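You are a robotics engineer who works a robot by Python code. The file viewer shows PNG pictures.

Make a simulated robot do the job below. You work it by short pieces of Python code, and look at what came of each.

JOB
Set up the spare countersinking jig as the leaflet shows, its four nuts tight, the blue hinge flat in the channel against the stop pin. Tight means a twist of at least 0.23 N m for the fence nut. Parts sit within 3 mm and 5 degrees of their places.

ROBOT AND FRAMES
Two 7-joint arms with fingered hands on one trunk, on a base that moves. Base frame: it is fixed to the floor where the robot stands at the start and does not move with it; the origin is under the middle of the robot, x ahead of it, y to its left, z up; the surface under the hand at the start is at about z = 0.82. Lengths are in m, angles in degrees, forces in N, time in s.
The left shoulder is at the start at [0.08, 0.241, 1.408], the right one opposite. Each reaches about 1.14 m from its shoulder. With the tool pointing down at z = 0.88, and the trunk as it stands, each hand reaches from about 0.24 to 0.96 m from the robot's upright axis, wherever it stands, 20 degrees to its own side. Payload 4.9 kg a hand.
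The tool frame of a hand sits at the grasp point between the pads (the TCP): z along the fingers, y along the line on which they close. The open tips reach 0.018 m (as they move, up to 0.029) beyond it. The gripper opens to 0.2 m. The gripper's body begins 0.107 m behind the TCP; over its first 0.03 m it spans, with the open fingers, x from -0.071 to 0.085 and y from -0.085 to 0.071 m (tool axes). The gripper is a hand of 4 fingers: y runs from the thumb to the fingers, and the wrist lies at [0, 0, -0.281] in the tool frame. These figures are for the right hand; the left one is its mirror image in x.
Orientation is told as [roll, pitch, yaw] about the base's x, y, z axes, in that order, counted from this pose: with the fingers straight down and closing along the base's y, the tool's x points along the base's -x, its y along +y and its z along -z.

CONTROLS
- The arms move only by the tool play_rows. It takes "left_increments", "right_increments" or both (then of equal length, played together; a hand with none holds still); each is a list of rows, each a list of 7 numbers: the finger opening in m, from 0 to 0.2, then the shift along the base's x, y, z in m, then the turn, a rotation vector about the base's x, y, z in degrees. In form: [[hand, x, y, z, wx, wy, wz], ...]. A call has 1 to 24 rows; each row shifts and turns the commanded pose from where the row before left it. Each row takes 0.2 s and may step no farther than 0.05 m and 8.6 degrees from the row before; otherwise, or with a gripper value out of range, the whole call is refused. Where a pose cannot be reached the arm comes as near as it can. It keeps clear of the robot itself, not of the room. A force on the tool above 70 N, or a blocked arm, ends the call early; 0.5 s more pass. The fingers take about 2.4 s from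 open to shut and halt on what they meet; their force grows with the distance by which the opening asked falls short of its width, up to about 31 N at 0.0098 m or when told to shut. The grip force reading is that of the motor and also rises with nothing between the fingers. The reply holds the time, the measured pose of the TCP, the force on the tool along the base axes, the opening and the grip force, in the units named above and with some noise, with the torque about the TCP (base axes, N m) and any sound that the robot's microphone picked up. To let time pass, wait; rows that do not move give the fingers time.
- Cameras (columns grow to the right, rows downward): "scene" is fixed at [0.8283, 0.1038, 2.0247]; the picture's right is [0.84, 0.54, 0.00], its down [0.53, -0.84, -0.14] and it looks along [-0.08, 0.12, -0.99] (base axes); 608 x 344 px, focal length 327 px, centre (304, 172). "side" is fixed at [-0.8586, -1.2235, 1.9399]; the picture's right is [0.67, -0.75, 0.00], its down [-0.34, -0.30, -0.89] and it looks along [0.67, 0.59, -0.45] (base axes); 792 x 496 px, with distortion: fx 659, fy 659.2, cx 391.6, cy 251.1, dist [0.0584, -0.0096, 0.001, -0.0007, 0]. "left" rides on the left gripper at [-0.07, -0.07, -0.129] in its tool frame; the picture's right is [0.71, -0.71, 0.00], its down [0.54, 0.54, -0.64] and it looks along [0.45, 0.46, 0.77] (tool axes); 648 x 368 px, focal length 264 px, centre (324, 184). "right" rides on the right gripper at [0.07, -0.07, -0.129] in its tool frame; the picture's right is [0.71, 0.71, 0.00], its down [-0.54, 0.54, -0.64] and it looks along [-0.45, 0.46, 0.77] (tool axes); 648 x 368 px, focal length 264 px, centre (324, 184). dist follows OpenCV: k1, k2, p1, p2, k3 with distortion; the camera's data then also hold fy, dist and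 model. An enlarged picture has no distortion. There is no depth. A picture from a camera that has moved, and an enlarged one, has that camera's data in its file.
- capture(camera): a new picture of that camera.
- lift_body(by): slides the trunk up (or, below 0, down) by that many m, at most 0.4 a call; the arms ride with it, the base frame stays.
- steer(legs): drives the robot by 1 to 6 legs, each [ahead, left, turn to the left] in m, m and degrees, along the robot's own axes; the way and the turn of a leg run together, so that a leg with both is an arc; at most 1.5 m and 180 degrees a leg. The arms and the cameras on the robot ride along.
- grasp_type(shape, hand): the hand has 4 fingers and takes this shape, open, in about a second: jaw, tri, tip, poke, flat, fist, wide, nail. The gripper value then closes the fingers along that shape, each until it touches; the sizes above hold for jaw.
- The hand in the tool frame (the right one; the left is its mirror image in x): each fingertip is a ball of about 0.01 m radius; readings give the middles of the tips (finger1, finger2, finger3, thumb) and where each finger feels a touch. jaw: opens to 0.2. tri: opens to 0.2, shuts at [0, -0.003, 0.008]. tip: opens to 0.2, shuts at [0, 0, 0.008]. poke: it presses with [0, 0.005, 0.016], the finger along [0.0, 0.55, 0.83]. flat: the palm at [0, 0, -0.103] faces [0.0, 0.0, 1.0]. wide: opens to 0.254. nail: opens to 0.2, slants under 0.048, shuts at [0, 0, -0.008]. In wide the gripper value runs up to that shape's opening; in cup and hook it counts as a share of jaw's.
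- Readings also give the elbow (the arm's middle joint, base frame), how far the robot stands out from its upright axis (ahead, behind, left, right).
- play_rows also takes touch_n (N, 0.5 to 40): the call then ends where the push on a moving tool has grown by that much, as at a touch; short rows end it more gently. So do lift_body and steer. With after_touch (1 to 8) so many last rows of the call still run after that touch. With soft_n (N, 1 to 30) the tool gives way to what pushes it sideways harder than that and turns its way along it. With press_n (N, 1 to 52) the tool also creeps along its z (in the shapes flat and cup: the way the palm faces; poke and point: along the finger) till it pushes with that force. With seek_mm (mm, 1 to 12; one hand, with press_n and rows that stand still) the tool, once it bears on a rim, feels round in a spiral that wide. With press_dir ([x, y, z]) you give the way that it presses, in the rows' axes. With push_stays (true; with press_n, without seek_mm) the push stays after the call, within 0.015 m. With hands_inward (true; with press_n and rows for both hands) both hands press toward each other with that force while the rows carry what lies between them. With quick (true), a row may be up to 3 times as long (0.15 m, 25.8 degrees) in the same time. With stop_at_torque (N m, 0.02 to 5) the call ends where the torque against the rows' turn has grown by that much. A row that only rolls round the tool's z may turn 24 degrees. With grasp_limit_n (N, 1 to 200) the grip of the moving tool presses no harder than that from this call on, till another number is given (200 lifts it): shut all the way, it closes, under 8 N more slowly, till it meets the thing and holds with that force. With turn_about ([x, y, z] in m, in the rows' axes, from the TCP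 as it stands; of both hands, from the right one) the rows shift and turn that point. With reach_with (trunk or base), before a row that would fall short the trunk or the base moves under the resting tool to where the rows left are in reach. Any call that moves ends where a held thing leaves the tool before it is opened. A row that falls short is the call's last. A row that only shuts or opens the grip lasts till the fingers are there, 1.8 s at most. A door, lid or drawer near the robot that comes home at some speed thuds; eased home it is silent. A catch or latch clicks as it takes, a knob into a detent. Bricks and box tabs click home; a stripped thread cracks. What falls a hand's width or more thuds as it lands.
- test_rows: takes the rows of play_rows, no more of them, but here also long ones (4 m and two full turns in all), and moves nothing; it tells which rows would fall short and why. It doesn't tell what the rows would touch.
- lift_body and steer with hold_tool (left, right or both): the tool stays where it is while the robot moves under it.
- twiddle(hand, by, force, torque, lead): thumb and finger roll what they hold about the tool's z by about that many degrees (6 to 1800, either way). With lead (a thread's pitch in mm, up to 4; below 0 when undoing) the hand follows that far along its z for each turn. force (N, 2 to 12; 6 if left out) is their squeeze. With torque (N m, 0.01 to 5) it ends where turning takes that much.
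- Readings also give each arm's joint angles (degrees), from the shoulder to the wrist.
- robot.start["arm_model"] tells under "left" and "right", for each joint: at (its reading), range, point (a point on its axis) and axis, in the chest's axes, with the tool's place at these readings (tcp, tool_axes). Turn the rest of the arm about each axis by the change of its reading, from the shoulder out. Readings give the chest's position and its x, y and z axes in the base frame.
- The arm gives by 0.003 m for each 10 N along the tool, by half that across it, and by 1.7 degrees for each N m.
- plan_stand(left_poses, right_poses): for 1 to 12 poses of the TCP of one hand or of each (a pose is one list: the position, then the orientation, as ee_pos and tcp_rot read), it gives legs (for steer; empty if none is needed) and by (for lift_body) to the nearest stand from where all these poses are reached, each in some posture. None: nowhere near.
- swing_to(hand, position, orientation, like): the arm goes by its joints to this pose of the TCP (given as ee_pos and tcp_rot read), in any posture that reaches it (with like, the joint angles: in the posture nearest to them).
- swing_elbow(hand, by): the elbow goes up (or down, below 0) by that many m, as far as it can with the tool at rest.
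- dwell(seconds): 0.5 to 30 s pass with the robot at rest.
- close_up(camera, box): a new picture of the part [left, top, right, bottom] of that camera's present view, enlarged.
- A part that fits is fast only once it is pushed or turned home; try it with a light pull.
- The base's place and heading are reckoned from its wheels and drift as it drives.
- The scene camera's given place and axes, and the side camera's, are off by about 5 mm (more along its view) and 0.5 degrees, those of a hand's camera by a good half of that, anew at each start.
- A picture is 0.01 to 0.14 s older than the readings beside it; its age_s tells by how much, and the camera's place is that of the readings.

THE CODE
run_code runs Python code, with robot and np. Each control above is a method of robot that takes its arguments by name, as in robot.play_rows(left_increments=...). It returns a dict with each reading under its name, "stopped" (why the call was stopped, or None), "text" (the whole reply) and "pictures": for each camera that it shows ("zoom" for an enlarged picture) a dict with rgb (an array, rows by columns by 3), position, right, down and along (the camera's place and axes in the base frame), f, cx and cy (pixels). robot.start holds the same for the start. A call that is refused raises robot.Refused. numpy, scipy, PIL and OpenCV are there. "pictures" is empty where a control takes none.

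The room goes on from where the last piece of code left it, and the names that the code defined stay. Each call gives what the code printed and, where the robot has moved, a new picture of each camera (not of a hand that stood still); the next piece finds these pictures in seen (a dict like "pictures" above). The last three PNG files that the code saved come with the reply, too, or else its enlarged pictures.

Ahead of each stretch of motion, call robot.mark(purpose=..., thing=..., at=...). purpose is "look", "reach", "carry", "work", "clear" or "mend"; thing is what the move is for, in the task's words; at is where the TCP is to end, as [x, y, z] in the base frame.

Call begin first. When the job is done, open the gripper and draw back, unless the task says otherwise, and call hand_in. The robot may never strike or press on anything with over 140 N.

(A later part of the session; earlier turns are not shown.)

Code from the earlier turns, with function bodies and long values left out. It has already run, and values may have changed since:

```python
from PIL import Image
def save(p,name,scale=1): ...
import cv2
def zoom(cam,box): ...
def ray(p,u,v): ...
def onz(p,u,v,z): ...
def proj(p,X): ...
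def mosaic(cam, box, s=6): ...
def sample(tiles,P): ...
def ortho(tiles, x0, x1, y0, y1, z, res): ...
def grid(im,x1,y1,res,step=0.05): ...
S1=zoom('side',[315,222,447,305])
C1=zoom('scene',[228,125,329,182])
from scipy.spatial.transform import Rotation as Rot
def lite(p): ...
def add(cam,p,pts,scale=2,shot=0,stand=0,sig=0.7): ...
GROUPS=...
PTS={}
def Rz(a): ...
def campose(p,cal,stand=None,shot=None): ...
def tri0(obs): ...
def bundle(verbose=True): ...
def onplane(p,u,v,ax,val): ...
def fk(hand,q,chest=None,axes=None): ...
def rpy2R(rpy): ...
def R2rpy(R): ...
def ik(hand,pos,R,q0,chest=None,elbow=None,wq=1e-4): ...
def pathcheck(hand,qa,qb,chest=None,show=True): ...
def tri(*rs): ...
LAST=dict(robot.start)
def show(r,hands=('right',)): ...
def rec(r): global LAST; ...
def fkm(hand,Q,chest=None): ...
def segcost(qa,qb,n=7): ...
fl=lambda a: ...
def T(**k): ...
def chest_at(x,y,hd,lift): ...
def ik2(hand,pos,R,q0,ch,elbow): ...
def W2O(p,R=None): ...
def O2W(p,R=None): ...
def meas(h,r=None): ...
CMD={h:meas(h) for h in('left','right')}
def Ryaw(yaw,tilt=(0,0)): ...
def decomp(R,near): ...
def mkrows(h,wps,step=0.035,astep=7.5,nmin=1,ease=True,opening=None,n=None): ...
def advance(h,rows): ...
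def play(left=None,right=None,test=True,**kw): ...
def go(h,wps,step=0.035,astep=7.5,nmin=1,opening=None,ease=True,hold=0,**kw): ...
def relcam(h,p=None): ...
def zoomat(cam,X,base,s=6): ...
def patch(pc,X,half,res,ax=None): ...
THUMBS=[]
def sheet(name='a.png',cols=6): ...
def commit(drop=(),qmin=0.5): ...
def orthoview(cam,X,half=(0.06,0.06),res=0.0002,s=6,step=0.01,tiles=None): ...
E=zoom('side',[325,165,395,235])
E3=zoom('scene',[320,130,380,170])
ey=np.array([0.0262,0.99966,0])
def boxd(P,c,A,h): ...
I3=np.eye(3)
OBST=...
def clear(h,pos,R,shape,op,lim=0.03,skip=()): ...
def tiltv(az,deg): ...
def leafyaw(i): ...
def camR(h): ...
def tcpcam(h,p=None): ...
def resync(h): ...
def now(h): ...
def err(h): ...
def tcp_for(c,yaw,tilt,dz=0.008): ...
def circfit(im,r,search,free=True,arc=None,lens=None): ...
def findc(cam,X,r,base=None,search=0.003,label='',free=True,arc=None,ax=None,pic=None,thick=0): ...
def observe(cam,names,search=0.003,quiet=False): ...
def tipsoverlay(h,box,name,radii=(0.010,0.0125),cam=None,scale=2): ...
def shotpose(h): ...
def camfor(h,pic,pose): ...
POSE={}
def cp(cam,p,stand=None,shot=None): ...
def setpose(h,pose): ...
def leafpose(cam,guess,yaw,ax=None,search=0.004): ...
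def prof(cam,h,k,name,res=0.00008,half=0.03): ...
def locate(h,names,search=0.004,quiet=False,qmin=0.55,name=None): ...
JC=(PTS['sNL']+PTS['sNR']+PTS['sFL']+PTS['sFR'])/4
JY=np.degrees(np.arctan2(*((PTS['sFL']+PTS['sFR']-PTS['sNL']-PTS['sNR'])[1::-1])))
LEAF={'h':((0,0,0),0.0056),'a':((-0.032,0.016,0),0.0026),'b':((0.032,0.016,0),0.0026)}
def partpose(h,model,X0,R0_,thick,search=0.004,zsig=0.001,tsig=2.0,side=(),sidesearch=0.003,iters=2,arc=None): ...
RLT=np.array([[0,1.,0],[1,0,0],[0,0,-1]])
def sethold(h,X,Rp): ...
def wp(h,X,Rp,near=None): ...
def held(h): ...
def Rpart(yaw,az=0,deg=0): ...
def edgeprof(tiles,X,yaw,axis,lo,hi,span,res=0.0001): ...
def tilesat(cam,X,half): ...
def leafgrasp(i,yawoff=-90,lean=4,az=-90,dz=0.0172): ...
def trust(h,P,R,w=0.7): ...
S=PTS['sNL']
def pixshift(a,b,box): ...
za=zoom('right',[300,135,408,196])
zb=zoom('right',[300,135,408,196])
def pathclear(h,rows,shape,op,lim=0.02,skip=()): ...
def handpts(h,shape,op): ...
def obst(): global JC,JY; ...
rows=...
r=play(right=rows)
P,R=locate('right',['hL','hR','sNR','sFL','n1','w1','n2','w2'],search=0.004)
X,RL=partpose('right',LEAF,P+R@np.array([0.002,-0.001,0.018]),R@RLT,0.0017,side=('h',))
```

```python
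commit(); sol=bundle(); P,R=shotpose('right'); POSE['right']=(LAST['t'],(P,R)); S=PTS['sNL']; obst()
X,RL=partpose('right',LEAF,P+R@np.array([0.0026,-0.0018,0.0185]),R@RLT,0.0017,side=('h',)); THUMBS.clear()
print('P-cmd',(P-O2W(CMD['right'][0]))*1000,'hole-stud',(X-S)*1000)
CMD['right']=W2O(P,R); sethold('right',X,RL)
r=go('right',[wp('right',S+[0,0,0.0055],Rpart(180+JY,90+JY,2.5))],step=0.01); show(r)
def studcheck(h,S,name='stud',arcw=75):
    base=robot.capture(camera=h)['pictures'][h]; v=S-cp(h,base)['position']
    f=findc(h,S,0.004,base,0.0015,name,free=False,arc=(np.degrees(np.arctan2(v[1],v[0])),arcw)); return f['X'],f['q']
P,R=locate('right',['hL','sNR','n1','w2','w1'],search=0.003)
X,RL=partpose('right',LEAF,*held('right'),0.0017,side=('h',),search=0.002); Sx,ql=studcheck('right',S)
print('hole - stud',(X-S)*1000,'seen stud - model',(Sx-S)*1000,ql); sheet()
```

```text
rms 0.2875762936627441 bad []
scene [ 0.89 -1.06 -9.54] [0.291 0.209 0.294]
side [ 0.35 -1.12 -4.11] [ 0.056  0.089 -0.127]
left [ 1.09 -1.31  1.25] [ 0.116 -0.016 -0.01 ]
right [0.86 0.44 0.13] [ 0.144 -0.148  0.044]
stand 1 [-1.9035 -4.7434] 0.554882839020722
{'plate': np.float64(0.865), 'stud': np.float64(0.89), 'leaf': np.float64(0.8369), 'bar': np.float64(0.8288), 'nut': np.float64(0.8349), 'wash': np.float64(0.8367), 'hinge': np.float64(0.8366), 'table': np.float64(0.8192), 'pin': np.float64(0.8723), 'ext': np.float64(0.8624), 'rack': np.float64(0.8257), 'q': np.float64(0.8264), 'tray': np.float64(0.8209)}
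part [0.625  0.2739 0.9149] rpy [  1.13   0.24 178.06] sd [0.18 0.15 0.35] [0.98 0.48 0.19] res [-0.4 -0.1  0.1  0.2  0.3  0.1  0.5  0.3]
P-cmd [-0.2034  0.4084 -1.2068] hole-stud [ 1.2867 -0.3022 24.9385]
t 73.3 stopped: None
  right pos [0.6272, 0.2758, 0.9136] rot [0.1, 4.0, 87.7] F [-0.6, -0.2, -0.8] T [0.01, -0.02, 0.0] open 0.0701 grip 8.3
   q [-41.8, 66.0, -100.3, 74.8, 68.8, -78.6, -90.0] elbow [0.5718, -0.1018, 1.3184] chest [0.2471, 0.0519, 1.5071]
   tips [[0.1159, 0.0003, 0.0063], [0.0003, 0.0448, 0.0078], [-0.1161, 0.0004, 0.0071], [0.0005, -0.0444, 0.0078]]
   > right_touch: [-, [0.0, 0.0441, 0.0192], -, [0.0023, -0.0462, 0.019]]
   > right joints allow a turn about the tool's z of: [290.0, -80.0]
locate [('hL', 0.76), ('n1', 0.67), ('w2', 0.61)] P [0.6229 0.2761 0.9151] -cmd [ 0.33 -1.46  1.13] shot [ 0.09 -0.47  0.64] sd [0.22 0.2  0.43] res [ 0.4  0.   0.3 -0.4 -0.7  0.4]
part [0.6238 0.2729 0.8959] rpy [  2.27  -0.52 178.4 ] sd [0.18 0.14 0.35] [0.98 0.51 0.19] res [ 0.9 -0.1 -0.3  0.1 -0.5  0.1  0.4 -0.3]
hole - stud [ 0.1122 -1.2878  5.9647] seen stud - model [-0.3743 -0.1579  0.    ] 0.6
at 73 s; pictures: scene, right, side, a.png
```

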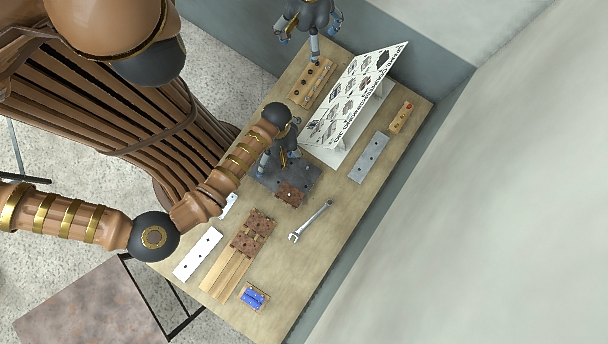

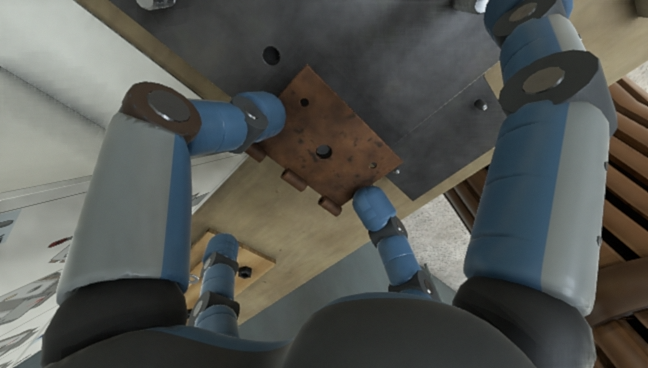

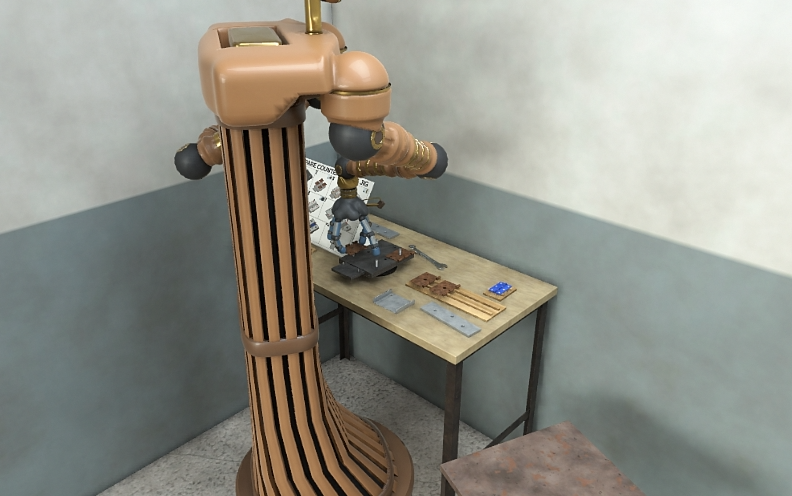

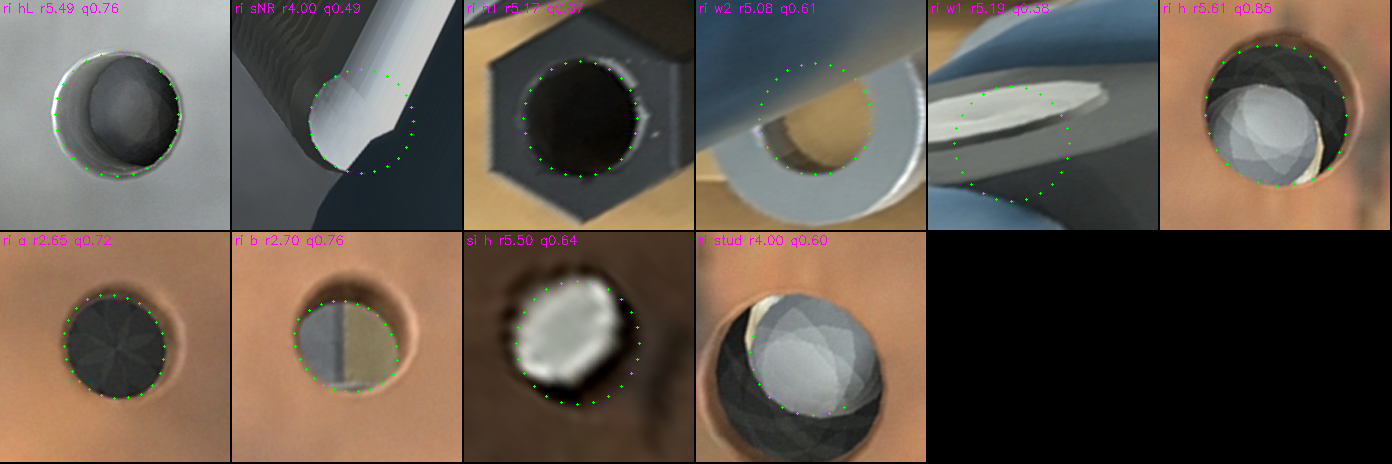

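```python
commit(drop=['w2']); CMD['right']=W2O(P,R); sethold('right',X,RL); Sx=(2*Sx+S)/3
W=[wp('right',Sx+[0,0,0.003],Rpart(180+JY,90+JY,2.5)),wp('right',Sx+[0,0,-0.005],Rpart(180+JY,90+JY,4)),wp('right',Sx+[0,0,-0.018],Rpart(180+JY,90+JY,9))]
rows=mkrows('right',W,step=0.003,astep=1.5,ease=False); print(pathclear('right',rows,'held',0.07,0.012))
r=play(right=rows,touch_n=4); show(r)
save(zoom('side',[325,228,385,268]),'c.png',1.3)
```

```text
{('sNR', 'idle'): (4.8, 8), ('jig', 'tip'): (5.0, 8), ('ext', 'tip'): (11.0, 8)}
t 75.6 stopped: None
  right pos [0.6256, 0.2787, 0.8897] rot [-0.4, 10.8, 87.7] F [-0.4, 0.6, -0.8] T [-0.02, 0.0, 0.04] open 0.0697 grip 8.4
   q [-48.6, 65.2, -100.4, 65.5, 69.9, -81.8, -91.7] elbow [0.5563, -0.0543, 1.3133] chest [0.2469, 0.0525, 1.5071]
   tips [[0.1159, 0.0003, 0.0063], [-0.0008, 0.0444, 0.0081], [-0.1161, 0.0004, 0.0071], [0.0005, -0.0444, 0.0078]]
   > right_touch: [-, [0.001, 0.0443, 0.0183], -, [0.0012, -0.0457, 0.0188]]
   > right joints allow a turn about the tool's z of: [280.0, -80.0]
at 76 s; pictures: scene, right, side, c.png
```

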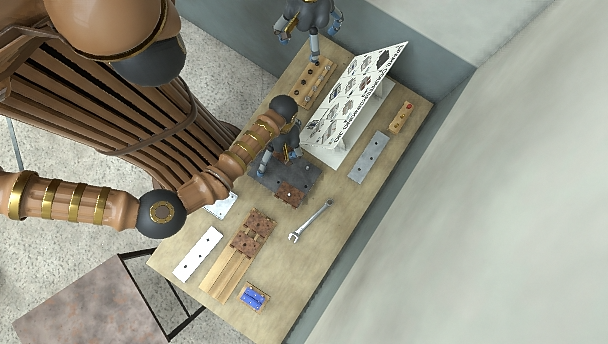

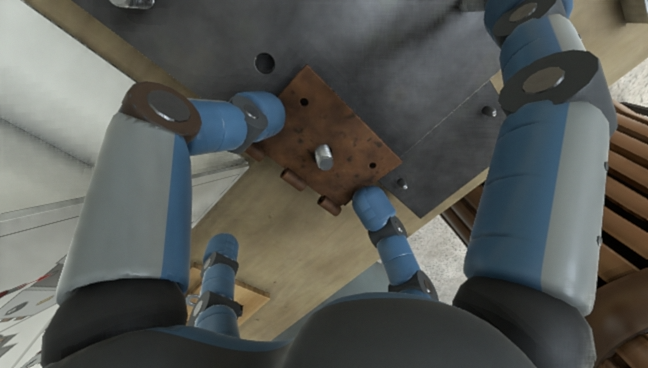

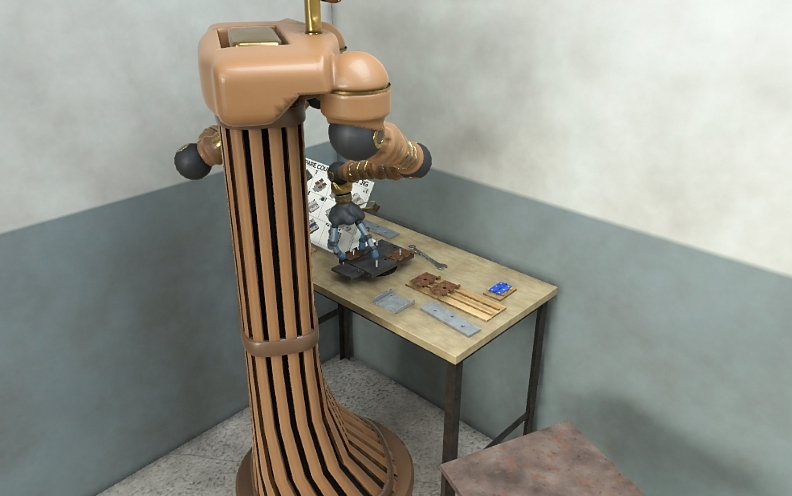

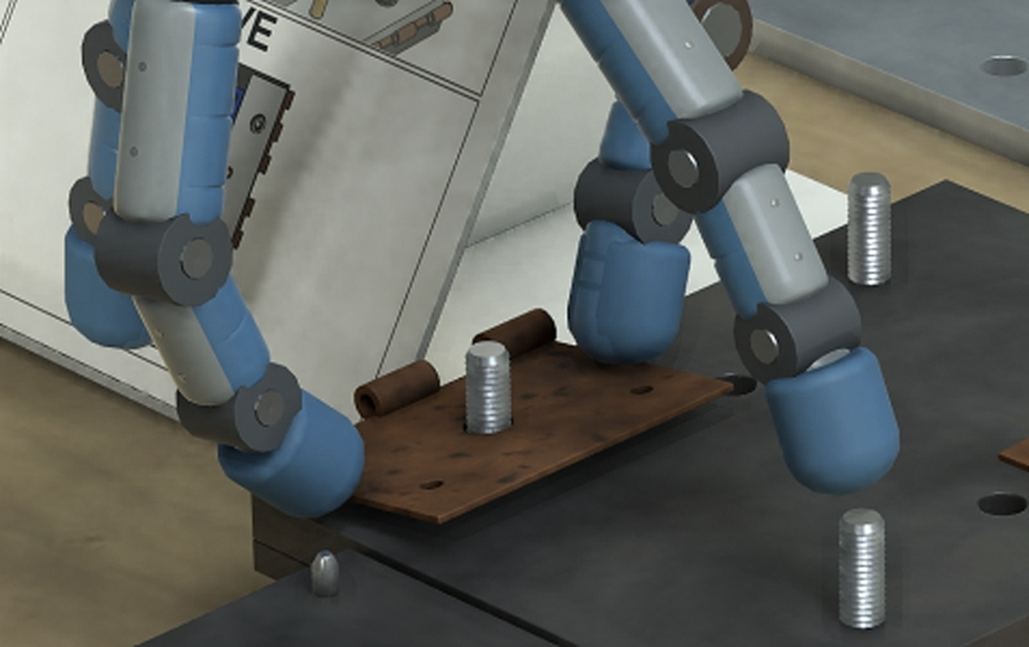

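```python
robot.mark(purpose='clear',thing='hinge leaf',at=fl(CMD['right'][0]))
r=play(right=[[o,0,0,0,0,0,0] for o in(0.078,0.088,0.098)]); show(r)
P,R=locate('right',['hL','n1'],search=0.003); commit()
h_,y_,L_,o_=leafpose('right',S-[0,0,0.023],180+JY,search=0.004); print(h_-S,(y_-JY)%360-180,L_); sheet()
```

```text
t 77.2 stopped: None
  right pos [0.6258, 0.2778, 0.889] rot [-0.4, 10.9, 87.8] F [0.2, 0.6, 0.0] T [-0.01, 0.0, 0.05] open 0.0978 grip 0.0
   q [-48.6, 65.3, -100.4, 65.6, 69.9, -81.8, -91.7] elbow [0.5546, -0.053, 1.3125] chest [0.2469, 0.0521, 1.5071]
   tips [[0.1461, 0.0002, -0.0123], [-0.0004, 0.0578, 0.0074], [-0.1453, -0.0004, -0.0131], [-0.0002, -0.0591, 0.0076]]
   > left_mean force: [-0.05, -0.07, -0.31]
   > right_mean force: [0.04, 0.06, -0.2]
   > right joints allow a turn about the tool's z of: [280.0, -80.0]
locate [('hL', 0.74), ('n1', 0.78)] P [0.6215 0.2789 0.8906] -cmd [-0.97 -0.59 -0.03] shot [ 0.38 -0.9   0.57] sd [0.21 0.2  0.39] res [ 0.2 -0.2 -0.2  0.1]
[-0.0007 -0.0003 -0.023 ] 0.47553671406120657 0.06360572701625206
at 77 s; pictures: scene, right, side, a.png
```

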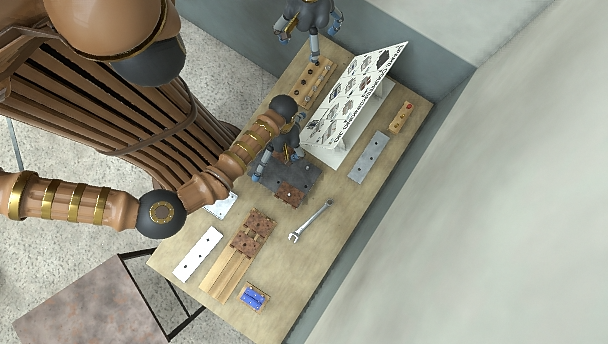

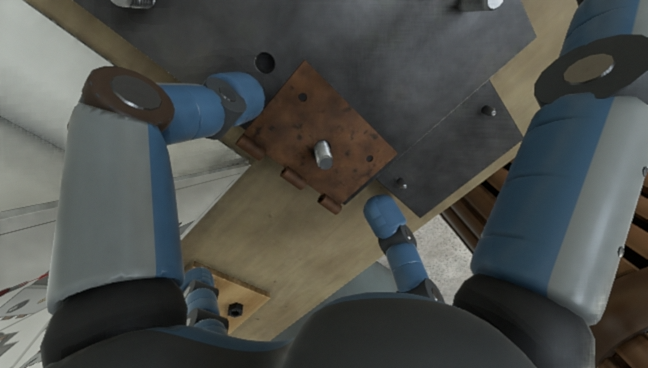

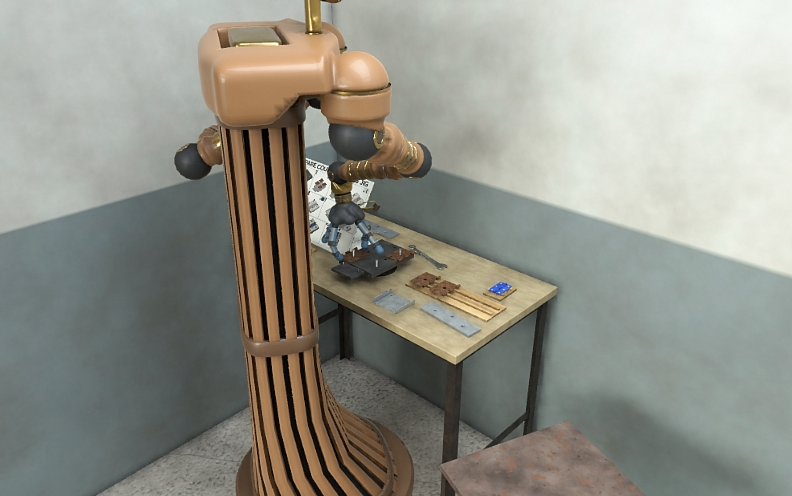

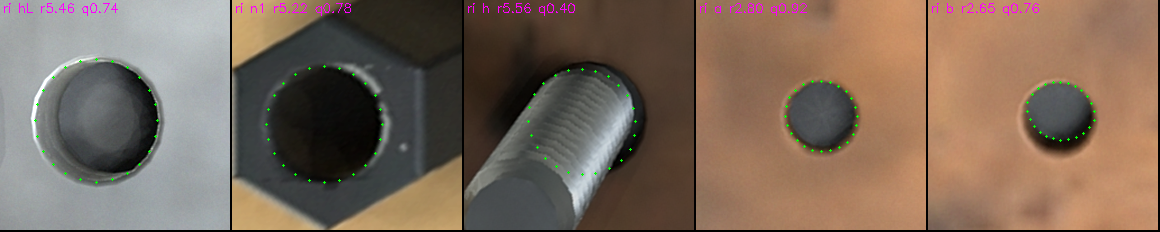

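```python
trust('right',P,R)
for phi in (40,45,50):
    for ln in (8,10):
        out=[]
        for dz in (0.02,0.005,-0.016):
            Rh=Ryaw(-90+JY+phi,tiltv(-90+JY+phi,ln)); p=PTS['sFL']+[0,0,dz]-Rh@np.array([-0.002,0,0.018])
            out+=[(dz,)+x for sh in('held','tip') for x in clear('right',p,Rh,sh,0.09,0.016) if x[0] not in('jig','sFL')]
        best={}
        for o in out: best[o[1:3]]=min(best.get(o[1:3],99),o[3])
        print(phi,ln,best)
g,yaw,tl=leafgrasp(2,yawoff=90,lean=2,dz=0.0165)
robot.mark(purpose='reach',thing='hinge leaf',at=fl(W2O(g)))
rows=mkrows('right',[(P+[0,-0.003,0.035],None,tiltv(90,7)),((0.635,0.16,0.955),None,(0,0)),((0.69,-0.04,0.92),None,tl),(g+[0,0,0.022],yaw,tl,0.099)])
print(pathclear('right',rows,'tip',0.1,0.015))
r=play(right=rows); show(r)
P,R=locate('right',['l2h','l2a','l2b','l1h','l1a','l1b','tL']); sheet(); commit()
```

```text
40 8 {('leaflet', 'palm'): 3.1, ('leaflet', 'idle'): 2.6}
40 10 {('leaflet', 'palm'): 6.9, ('leaflet', 'idle'): 4.0}
45 8 {('leaflet', 'palm'): 2.1, ('leaflet', 'idle'): 9.2}
45 10 {('leaflet', 'palm'): 5.4, ('leaflet', 'idle'): 10.6}
50 8 {('leaflet', 'palm'): 1.1, ('leaflet', 'idle'): 15.3}
50 10 {('leaflet', 'palm'): 4.1}
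{}
t 81.1 stopped: None
  right pos [0.6985, -0.0836, 0.8744] rot [0.2, -2.1, 88.9] F [0.3, 0.9, 0.0] T [-0.01, -0.01, 0.0] open 0.099 grip 0.1
   q [5.5, 68.4, -116.4, 96.1, 64.7, -66.2, -112.4] elbow [0.5196, -0.4263, 1.3271] chest [0.2486, 0.05, 1.5081]
   tips [[0.1461, 0.0002, -0.0123], [-0.0003, 0.0587, 0.008], [-0.1453, -0.0004, -0.0131], [-0.0002, -0.0591, 0.0076]]
   > right joints allow a turn about the tool's z of: [330.0, -70.0]
locate [('l2h', 0.92), ('l2a', 0.88), ('l2b', 0.89), ('l1h', 0.89), ('l1a', 0.78), ('l1b', 0.97), ('tL', 0.86)] P [ 0.6993 -0.0834  0.875 ] -cmd [-0.08 -1.14 -0.3 ] shot [ 0.6  -1.16 -0.11] sd [0.24 0.24 0.31] res [-1.1 -0.1 -0.4 -0.7 -1.1 -1.1  0.6  0.2  1.2 -0.3  0.8  0.4  0.1  2.5]
at 81 s; pictures: scene, right, side, a.png
```

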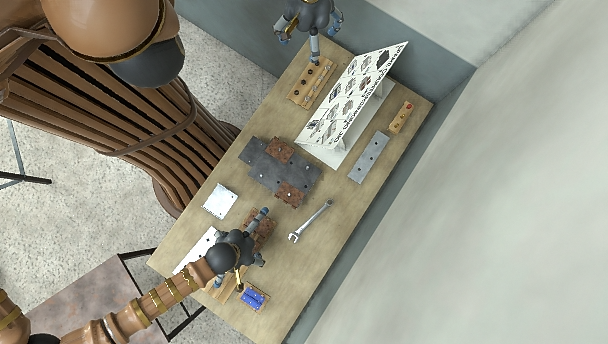

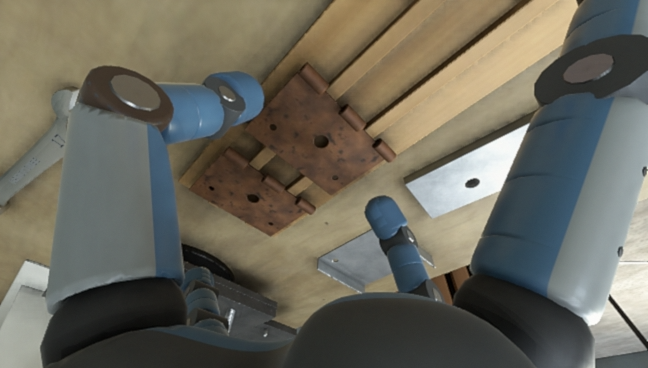

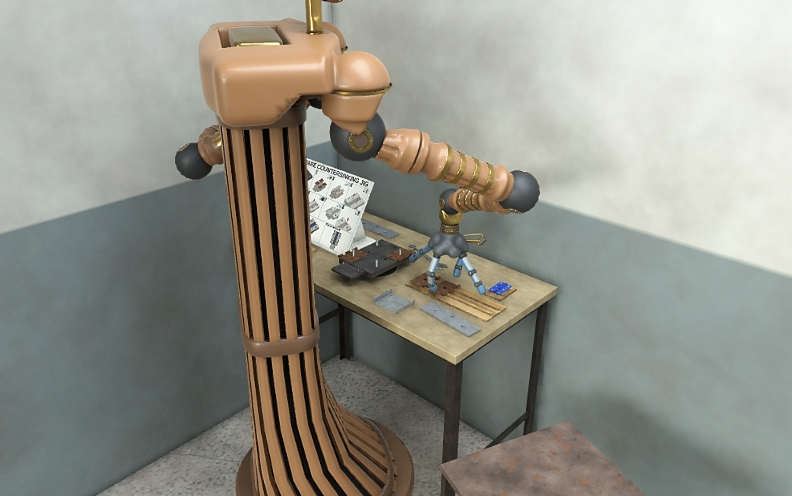

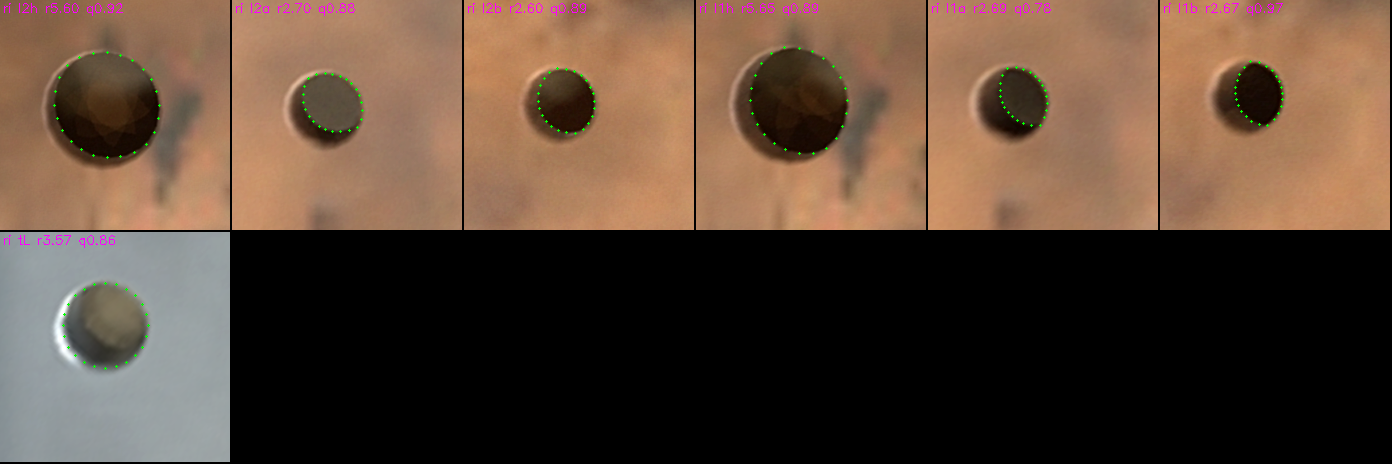

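```python
sol=bundle(); P,R=shotpose('right'); print((P-O2W(CMD['right'][0]))*1000); trust('right',P,R); obst()
g,yaw,tl=leafgrasp(2,yawoff=90,lean=2,dz=0.0162); g=g+[0,0.007,0]
rows=mkrows('right',[(g,yaw,tl,0.094)],step=0.012)+[[0.060,0,0,0,0,0,0]]*3
r=play(right=rows,grasp_limit_n=8); show(r)
```

```text
rms 0.29530927418429953 bad []
scene [ 0.89 -1.61 -9.55] [0.273 0.207 0.278]
side [ 0.46 -0.86 -3.7 ] [ 0.069  0.083 -0.156]
left [ 1.2  -1.27  1.24] [ 0.108 -0.018 -0.005]
right [ 0.93  0.17 -0.26] [ 0.074 -0.126  0.043]
stand 1 [-1.8079 -5.0771] 0.5734258116269719
{'plate': np.float64(0.8653), 'stud': np.float64(0.8903), 'leaf': np.float64(0.8373), 'bar': np.float64(0.8291), 'nut': np.float64(0.8351), 'wash': np.float64(0.8368), 'hinge': np.float64(0.837), 'table': np.float64(0.8194), 'pin': np.float64(0.8725), 'ext': np.float64(0.8626), 'rack': np.float64(0.8261), 'q': np.float64(0.8266), 'tray': np.float64(0.8208)}
[-0.4814 -0.4059 -0.4751]
t 83.6 stopped: None
  right pos [0.6994, -0.077, 0.8553] rot [0.2, -1.8, 88.5] F [0.0, 1.4, 5.3] T [-0.01, 0.1, 0.04] open 0.0693 grip 7.9
   q [4.0, 66.6, -116.7, 93.6, 63.6, -65.6, -111.9] elbow [0.5191, -0.4162, 1.3135] chest [0.2483, 0.0502, 1.5081]
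   tips [[0.1258, 0.0003, 0.001], [0.0007, 0.0462, 0.0074], [-0.1267, -0.0007, 0.0004], [0.0, -0.0428, 0.0084]]
   > left_mean force: [0.24, 0.09, 0.12]
   > right_mean force: [-0.61, -0.15, 4.44]
   > right_touch: [-, [-0.0012, 0.0448, 0.0186], -, [0.0018, -0.046, 0.019]]
   > right joints allow a turn about the tool's z of: [330.0, -70.0]
at 84 s; pictures: scene, right, side
```

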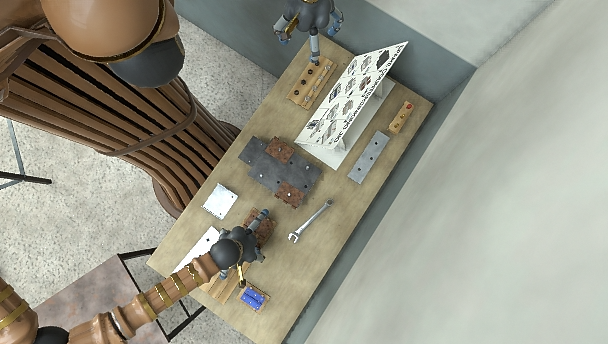

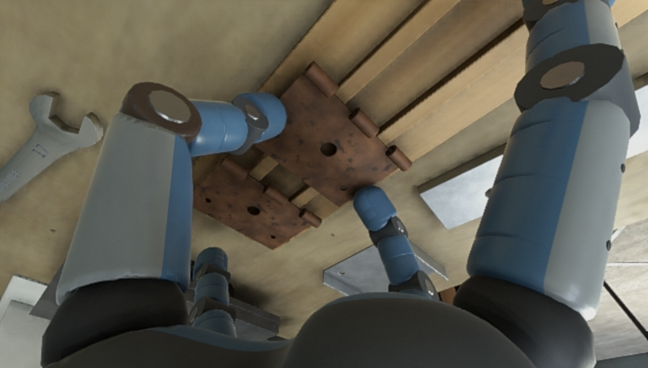

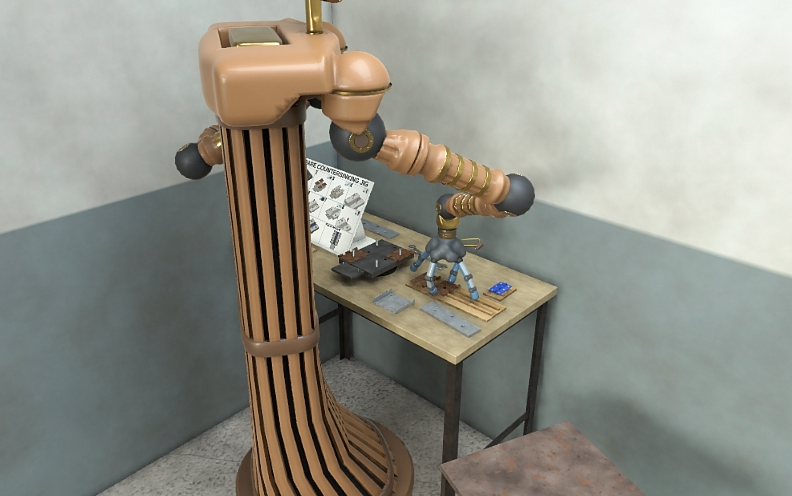

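```python
S=PTS['sFL']; robot.mark(purpose='carry',thing='hinge leaf',at=fl(W2O(S)))
r=play(right=[[0.06,0,0,dz,0,0,0] for dz in(0.003,0.005,0.008,0.010,0.006)]); show(r)
P,R=locate('right',['l1h','l1a','l1b','tL','b1']); commit()
RLT2=np.array([[0,-1.,0],[-1,0,0],[0,0,-1]])
X,RL=partpose('right',LEAF,P+R@np.array([0.005,0.0,0.0185]),R@RLT2,0.0017,side=('h',)); print('in tool',R.T@(X-P),Rot.from_matrix(RLT2.T@R.T@RL).as_rotvec(degrees=True)); sheet()
sethold('right',X,RL)
for phi in (45,50):
    for az,ln in((-47,9),(-65,9),(-75,9),(-65,11)):
        best={}
        for dz in (0.02,0.005,-0.014):
            p,yw,t_=wp('right',S+[0,0,dz],Rpart(180+JY+phi,az,ln)); Rh=Ryaw(yw,t_)
            for sh in('held','tip'):
                for o in clear('right',p,Rh,sh,0.09,0.018): best[o[:2]]=min(best.get(o[:2],99),o[2])
        print(phi,az,ln,np.round(t_,1),best)
```

```text
t 85.1 stopped: None
  right pos [0.7004, -0.0774, 0.8853] rot [0.0, -1.6, 88.5] F [-0.7, -0.7, -1.4] T [0.01, -0.02, 0.03] open 0.0683 grip 8.2
   q [5.1, 68.6, -115.4, 97.2, 64.5, -67.8, -110.8] elbow [0.5198, -0.4275, 1.3281] chest [0.2488, 0.0502, 1.5081]
   tips [[0.1147, 0.0002, 0.0058], [0.0004, 0.046, 0.0095], [-0.1209, -0.0004, 0.0052], [0.0, -0.0428, 0.0084]]
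   > right_touch: [-, [0.0005, 0.0449, 0.0195], -, [0.0005, -0.0449, 0.0188]]
   > right joints allow a turn about the tool's z of: [330.0, -70.0]
locate [('l1h', 0.88), ('l1a', 0.83), ('l1b', 0.97), ('tL', 0.88), ('b1', 0.67)] P [ 0.6984 -0.0753  0.886 ] -cmd [-0.77 -0.12  0.56] shot [-0.85  0.35 -0.56] sd [0.27 0.29 0.23] res [-0.5  0.3  0.2 -0.3 -0.2  1.1  0.6 -1.5 -0.   0. ]
part [ 0.6988 -0.0803  0.8663] rpy [ 2.42 -0.38 -0.99] sd [0.14 0.2  0.33] [0.91 0.43 0.26] res [-0.4  0.3  0.1 -0.1  0.3 -0.   0.9 -0. ]
in tool [ 0.0056 -0.0004  0.0195] [ 0.7157 -0.3318  0.111 ]
45 -47 9 [7.3 6.4] {('leaflet', 'palm'): 10.6, ('leaflet', 'idle'): 6.4, ('jig', 'tip'): 8.5}
45 -65 9 [8.9 4.1] {('leaflet', 'palm'): 14.5, ('leaflet', 'idle'): 6.8, ('jig', 'tip'): 5.9}
45 -75 9 [9.4 2.6] {('leaflet', 'palm'): 15.9, ('leaflet', 'idle'): 6.8, ('jig', 'tip'): 4.6}
45 -65 11 [10.7  4.9] {('leaflet', 'idle'): 8.2, ('jig', 'tip'): 5.1}
50 -47 9 [7.3 6.4] {('leaflet', 'palm'): 10.2, ('jig', 'tip'): 7.8, ('leaflet', 'idle'): 12.2}
50 -65 9 [8.9 4.1] {('leaflet', 'palm'): 14.1, ('jig', 'tip'): 5.2, ('leaflet', 'idle'): 12.4}
50 -75 9 [9.4 2.6] {('leaflet', 'palm'): 15.5, ('jig', 'tip'): 4.0, ('leaflet', 'idle'): 12.3}
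50 -65 11 [10.7  5. ] {('jig', 'tip'): 4.3, ('leaflet', 'idle'): 13.7}
at 85 s; pictures: scene, right, side, a.png
```

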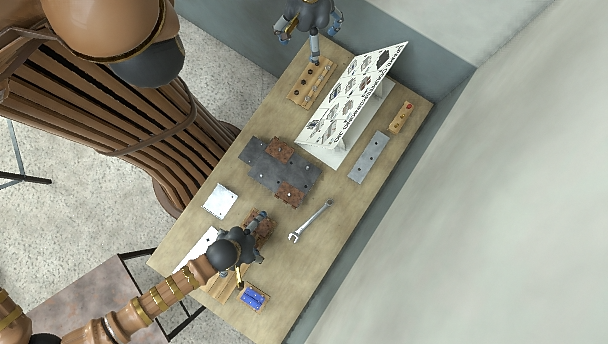

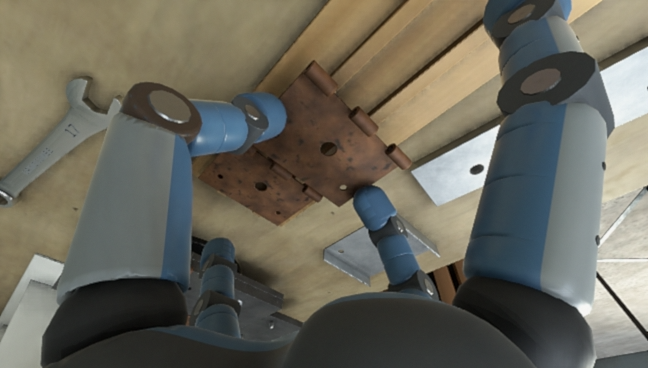

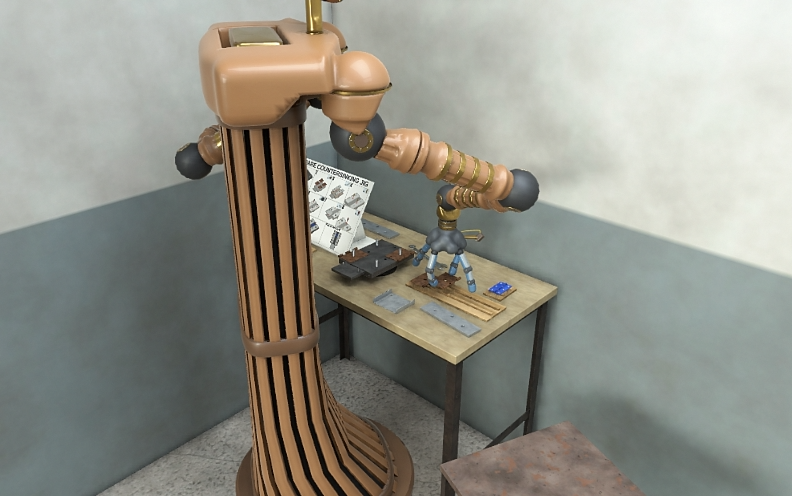

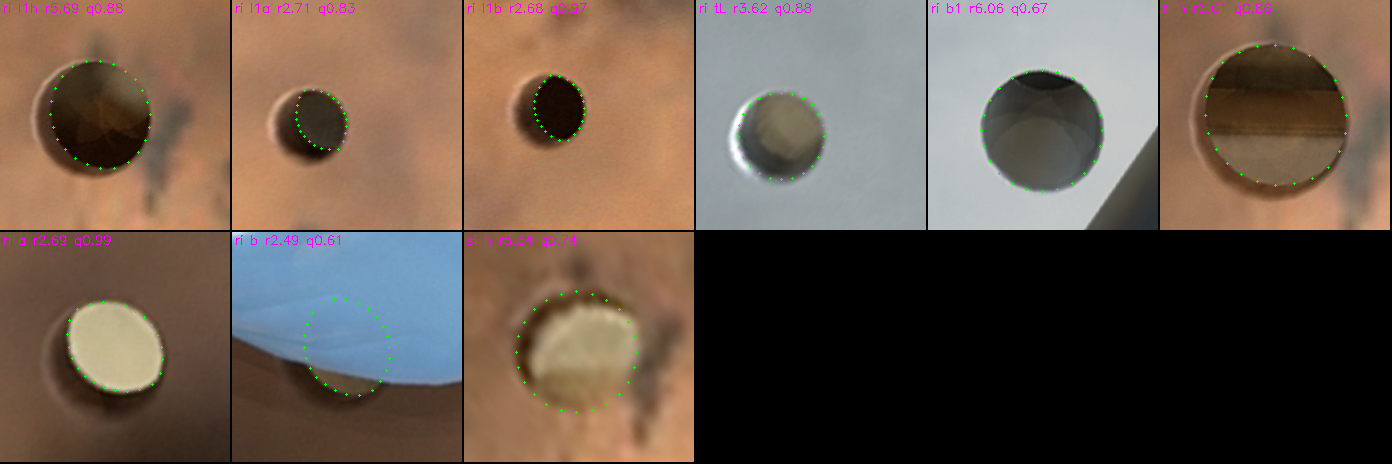

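```python
trust('right',P,R)
PHI=48; Rfl=Rpart(180+JY+PHI,-58,8)
p1,y1,t1=wp('right',S+[0,0,0.006],Rfl,near=-45)
rows=mkrows('right',[((0.695,-0.05,0.935),60,(0,0)),((0.69,0.16,0.955),y1+6,(4,2)),(p1+[-0.02,-0.012,0.02],y1,t1),(p1,y1,t1)],astep=8.2)
print(len(rows),y1,pathclear('right',rows,'held',0.07,0.018))
r=play(right=rows); show(r)
LEAF2={k:LEAF[k] for k in'ha'}
P,R=locate('right',['hS','hL','f1','f2','f3','sFR'],search=0.003)
X,RL=partpose('right',LEAF2,*held('right'),0.0017,side=('h',),search=0.002,zsig=0.0005,tsig=0.7); Sx,ql=studcheck('right',S)
print('hole - stud',(X-S)*1000,'seen stud - model',(Sx-S)*1000,ql); sheet()
save(zoom('side',[335,190,425,265]),'c.png',1.3)
```

```text
24 -43.84800068983102 {('leaflet', 'palm'): (11.1, 23)}
t 90.3 stopped: None
  right pos [0.7539, 0.265, 0.9125] rot [2.2, 8.4, -43.8] F [0.3, -0.4, -1.7] T [0.01, -0.01, -0.02] open 0.0685 grip 8.0
   q [-40.6, 56.1, -74.8, 56.4, 61.6, -78.5, 13.6] elbow [0.5464, -0.1127, 1.2682] chest [0.2479, 0.0517, 1.5097]
   tips [[0.1147, 0.0002, 0.0058], [0.0004, 0.046, 0.0095], [-0.1209, -0.0004, 0.0052], [0.0, -0.0428, 0.0084]]
   > right_touch: [-, [0.0004, 0.0446, 0.0195], -, [0.0006, -0.0449, 0.0189]]
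   > right joints allow a turn about the tool's z of: [170.0, -190.0]
locate [('hS', 0.74), ('hL', 0.58), ('f2', 0.69)] P [0.7503 0.2681 0.9132] -cmd [ 0.8   3.48 -1.47] shot [0.71 0.11 0.4 ] sd [0.19 0.21 0.32] res [ 0.5  0.8 -0.2 -0.5 -0.3 -0.1]
part [0.7437 0.2737 0.8953] rpy [  -7.18    2.63 -133.43] sd [0.26 0.14 0.41] [0.71 0.48 0.27] res [ 0.4  0.3 -0.2 -0.5  1.   0.2]
hole - stud [0.0749 3.0754 5.075 ] seen stud - model [-0.5008  0.065   0.    ] 0.4666666666666667
at 90 s; pictures: scene, right, side, a.png, c.png
```

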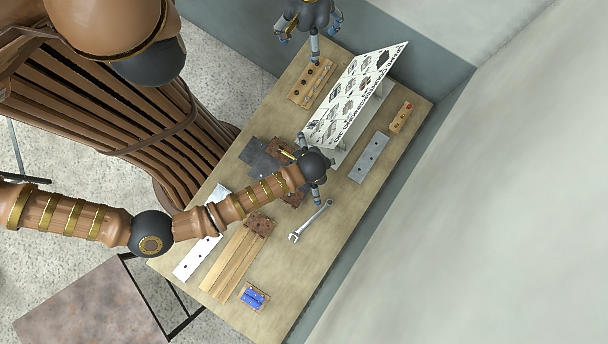

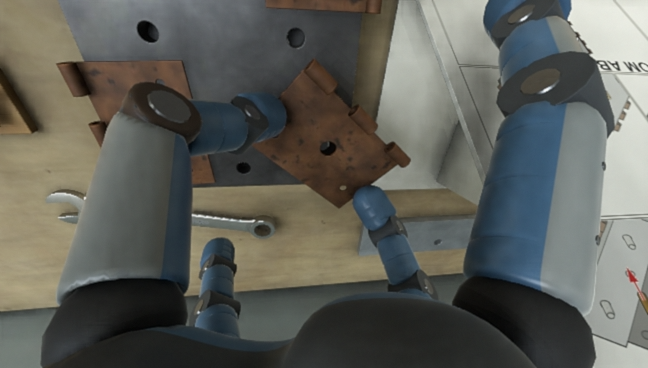

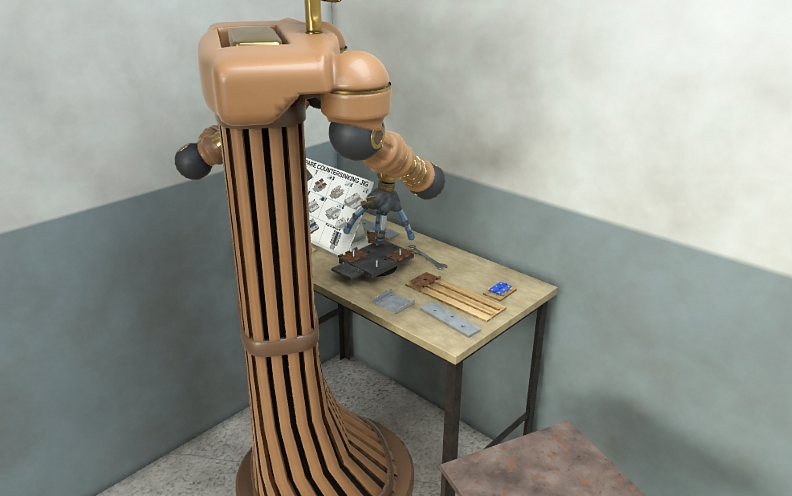

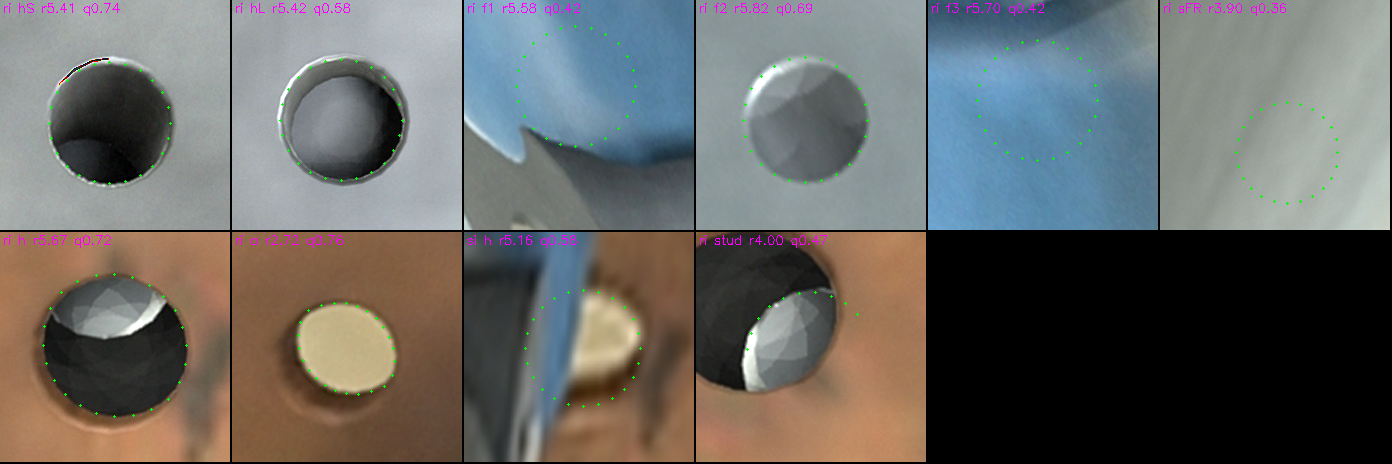

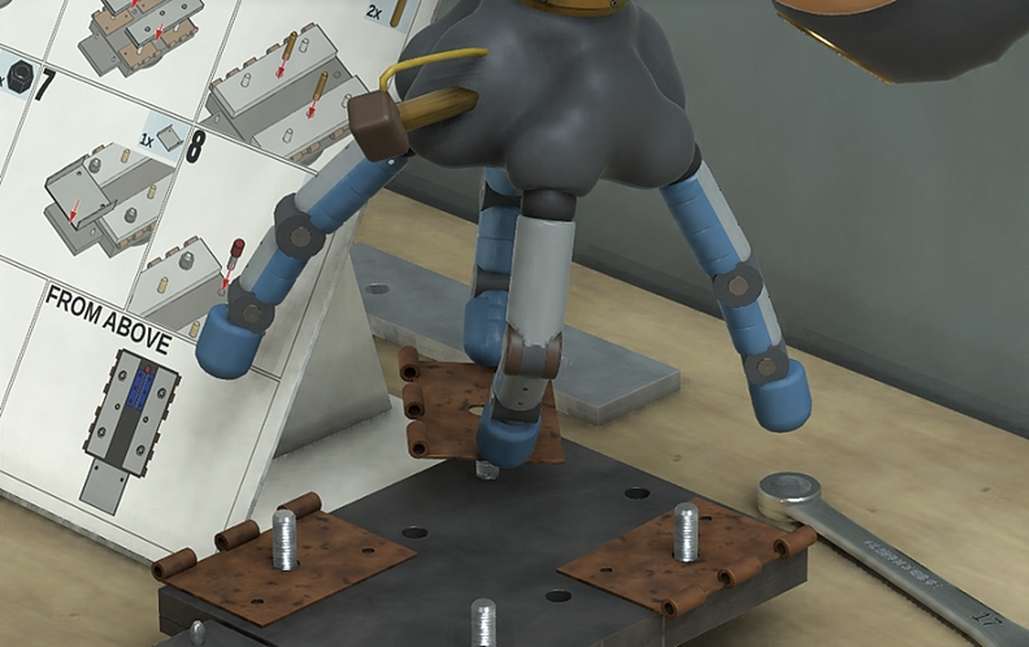

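```python
commit(); CMD['right']=W2O(P,R); sethold('right',X,RL)
r=go('right',[wp('right',S+[-0.0002,0,0.0045],Rfl)],nmin=2)
P,R=locate('right',['hS','hL','hR','f2'],search=0.003)
X,RL=partpose('right',LEAF2,*held('right'),0.0017,search=0.002,zsig=0.0004,tsig=0.7); Sx,ql=studcheck('right',S)
print('hole - stud',(X-S)*1000,'seen stud - model',(Sx-S)*1000,ql); sheet()
```

```text
locate [('hS', 0.68), ('hL', 0.61), ('f2', 0.69)] P [0.7508 0.2643 0.9135] -cmd [ 0.53 -0.7   0.97] shot [-0.05  0.45 -0.1 ] sd [0.2  0.26 0.32] res [ 1.2 -0.4 -1.8  0.2  0.5  0.3]
part [0.744  0.27   0.8958] rpy [  -7.69    2.47 -134.  ] sd [0.25 0.13 0.4 ] [0.67 0.43 0.27] res [ 0.1  0.1 -0.1 -0.1]
hole - stud [ 0.3071 -0.6649  5.516 ] seen stud - model [ 0.1886 -0.0614  0.    ] 0.5666666666666667
at 91 s; pictures: scene, right, side, a.png
```

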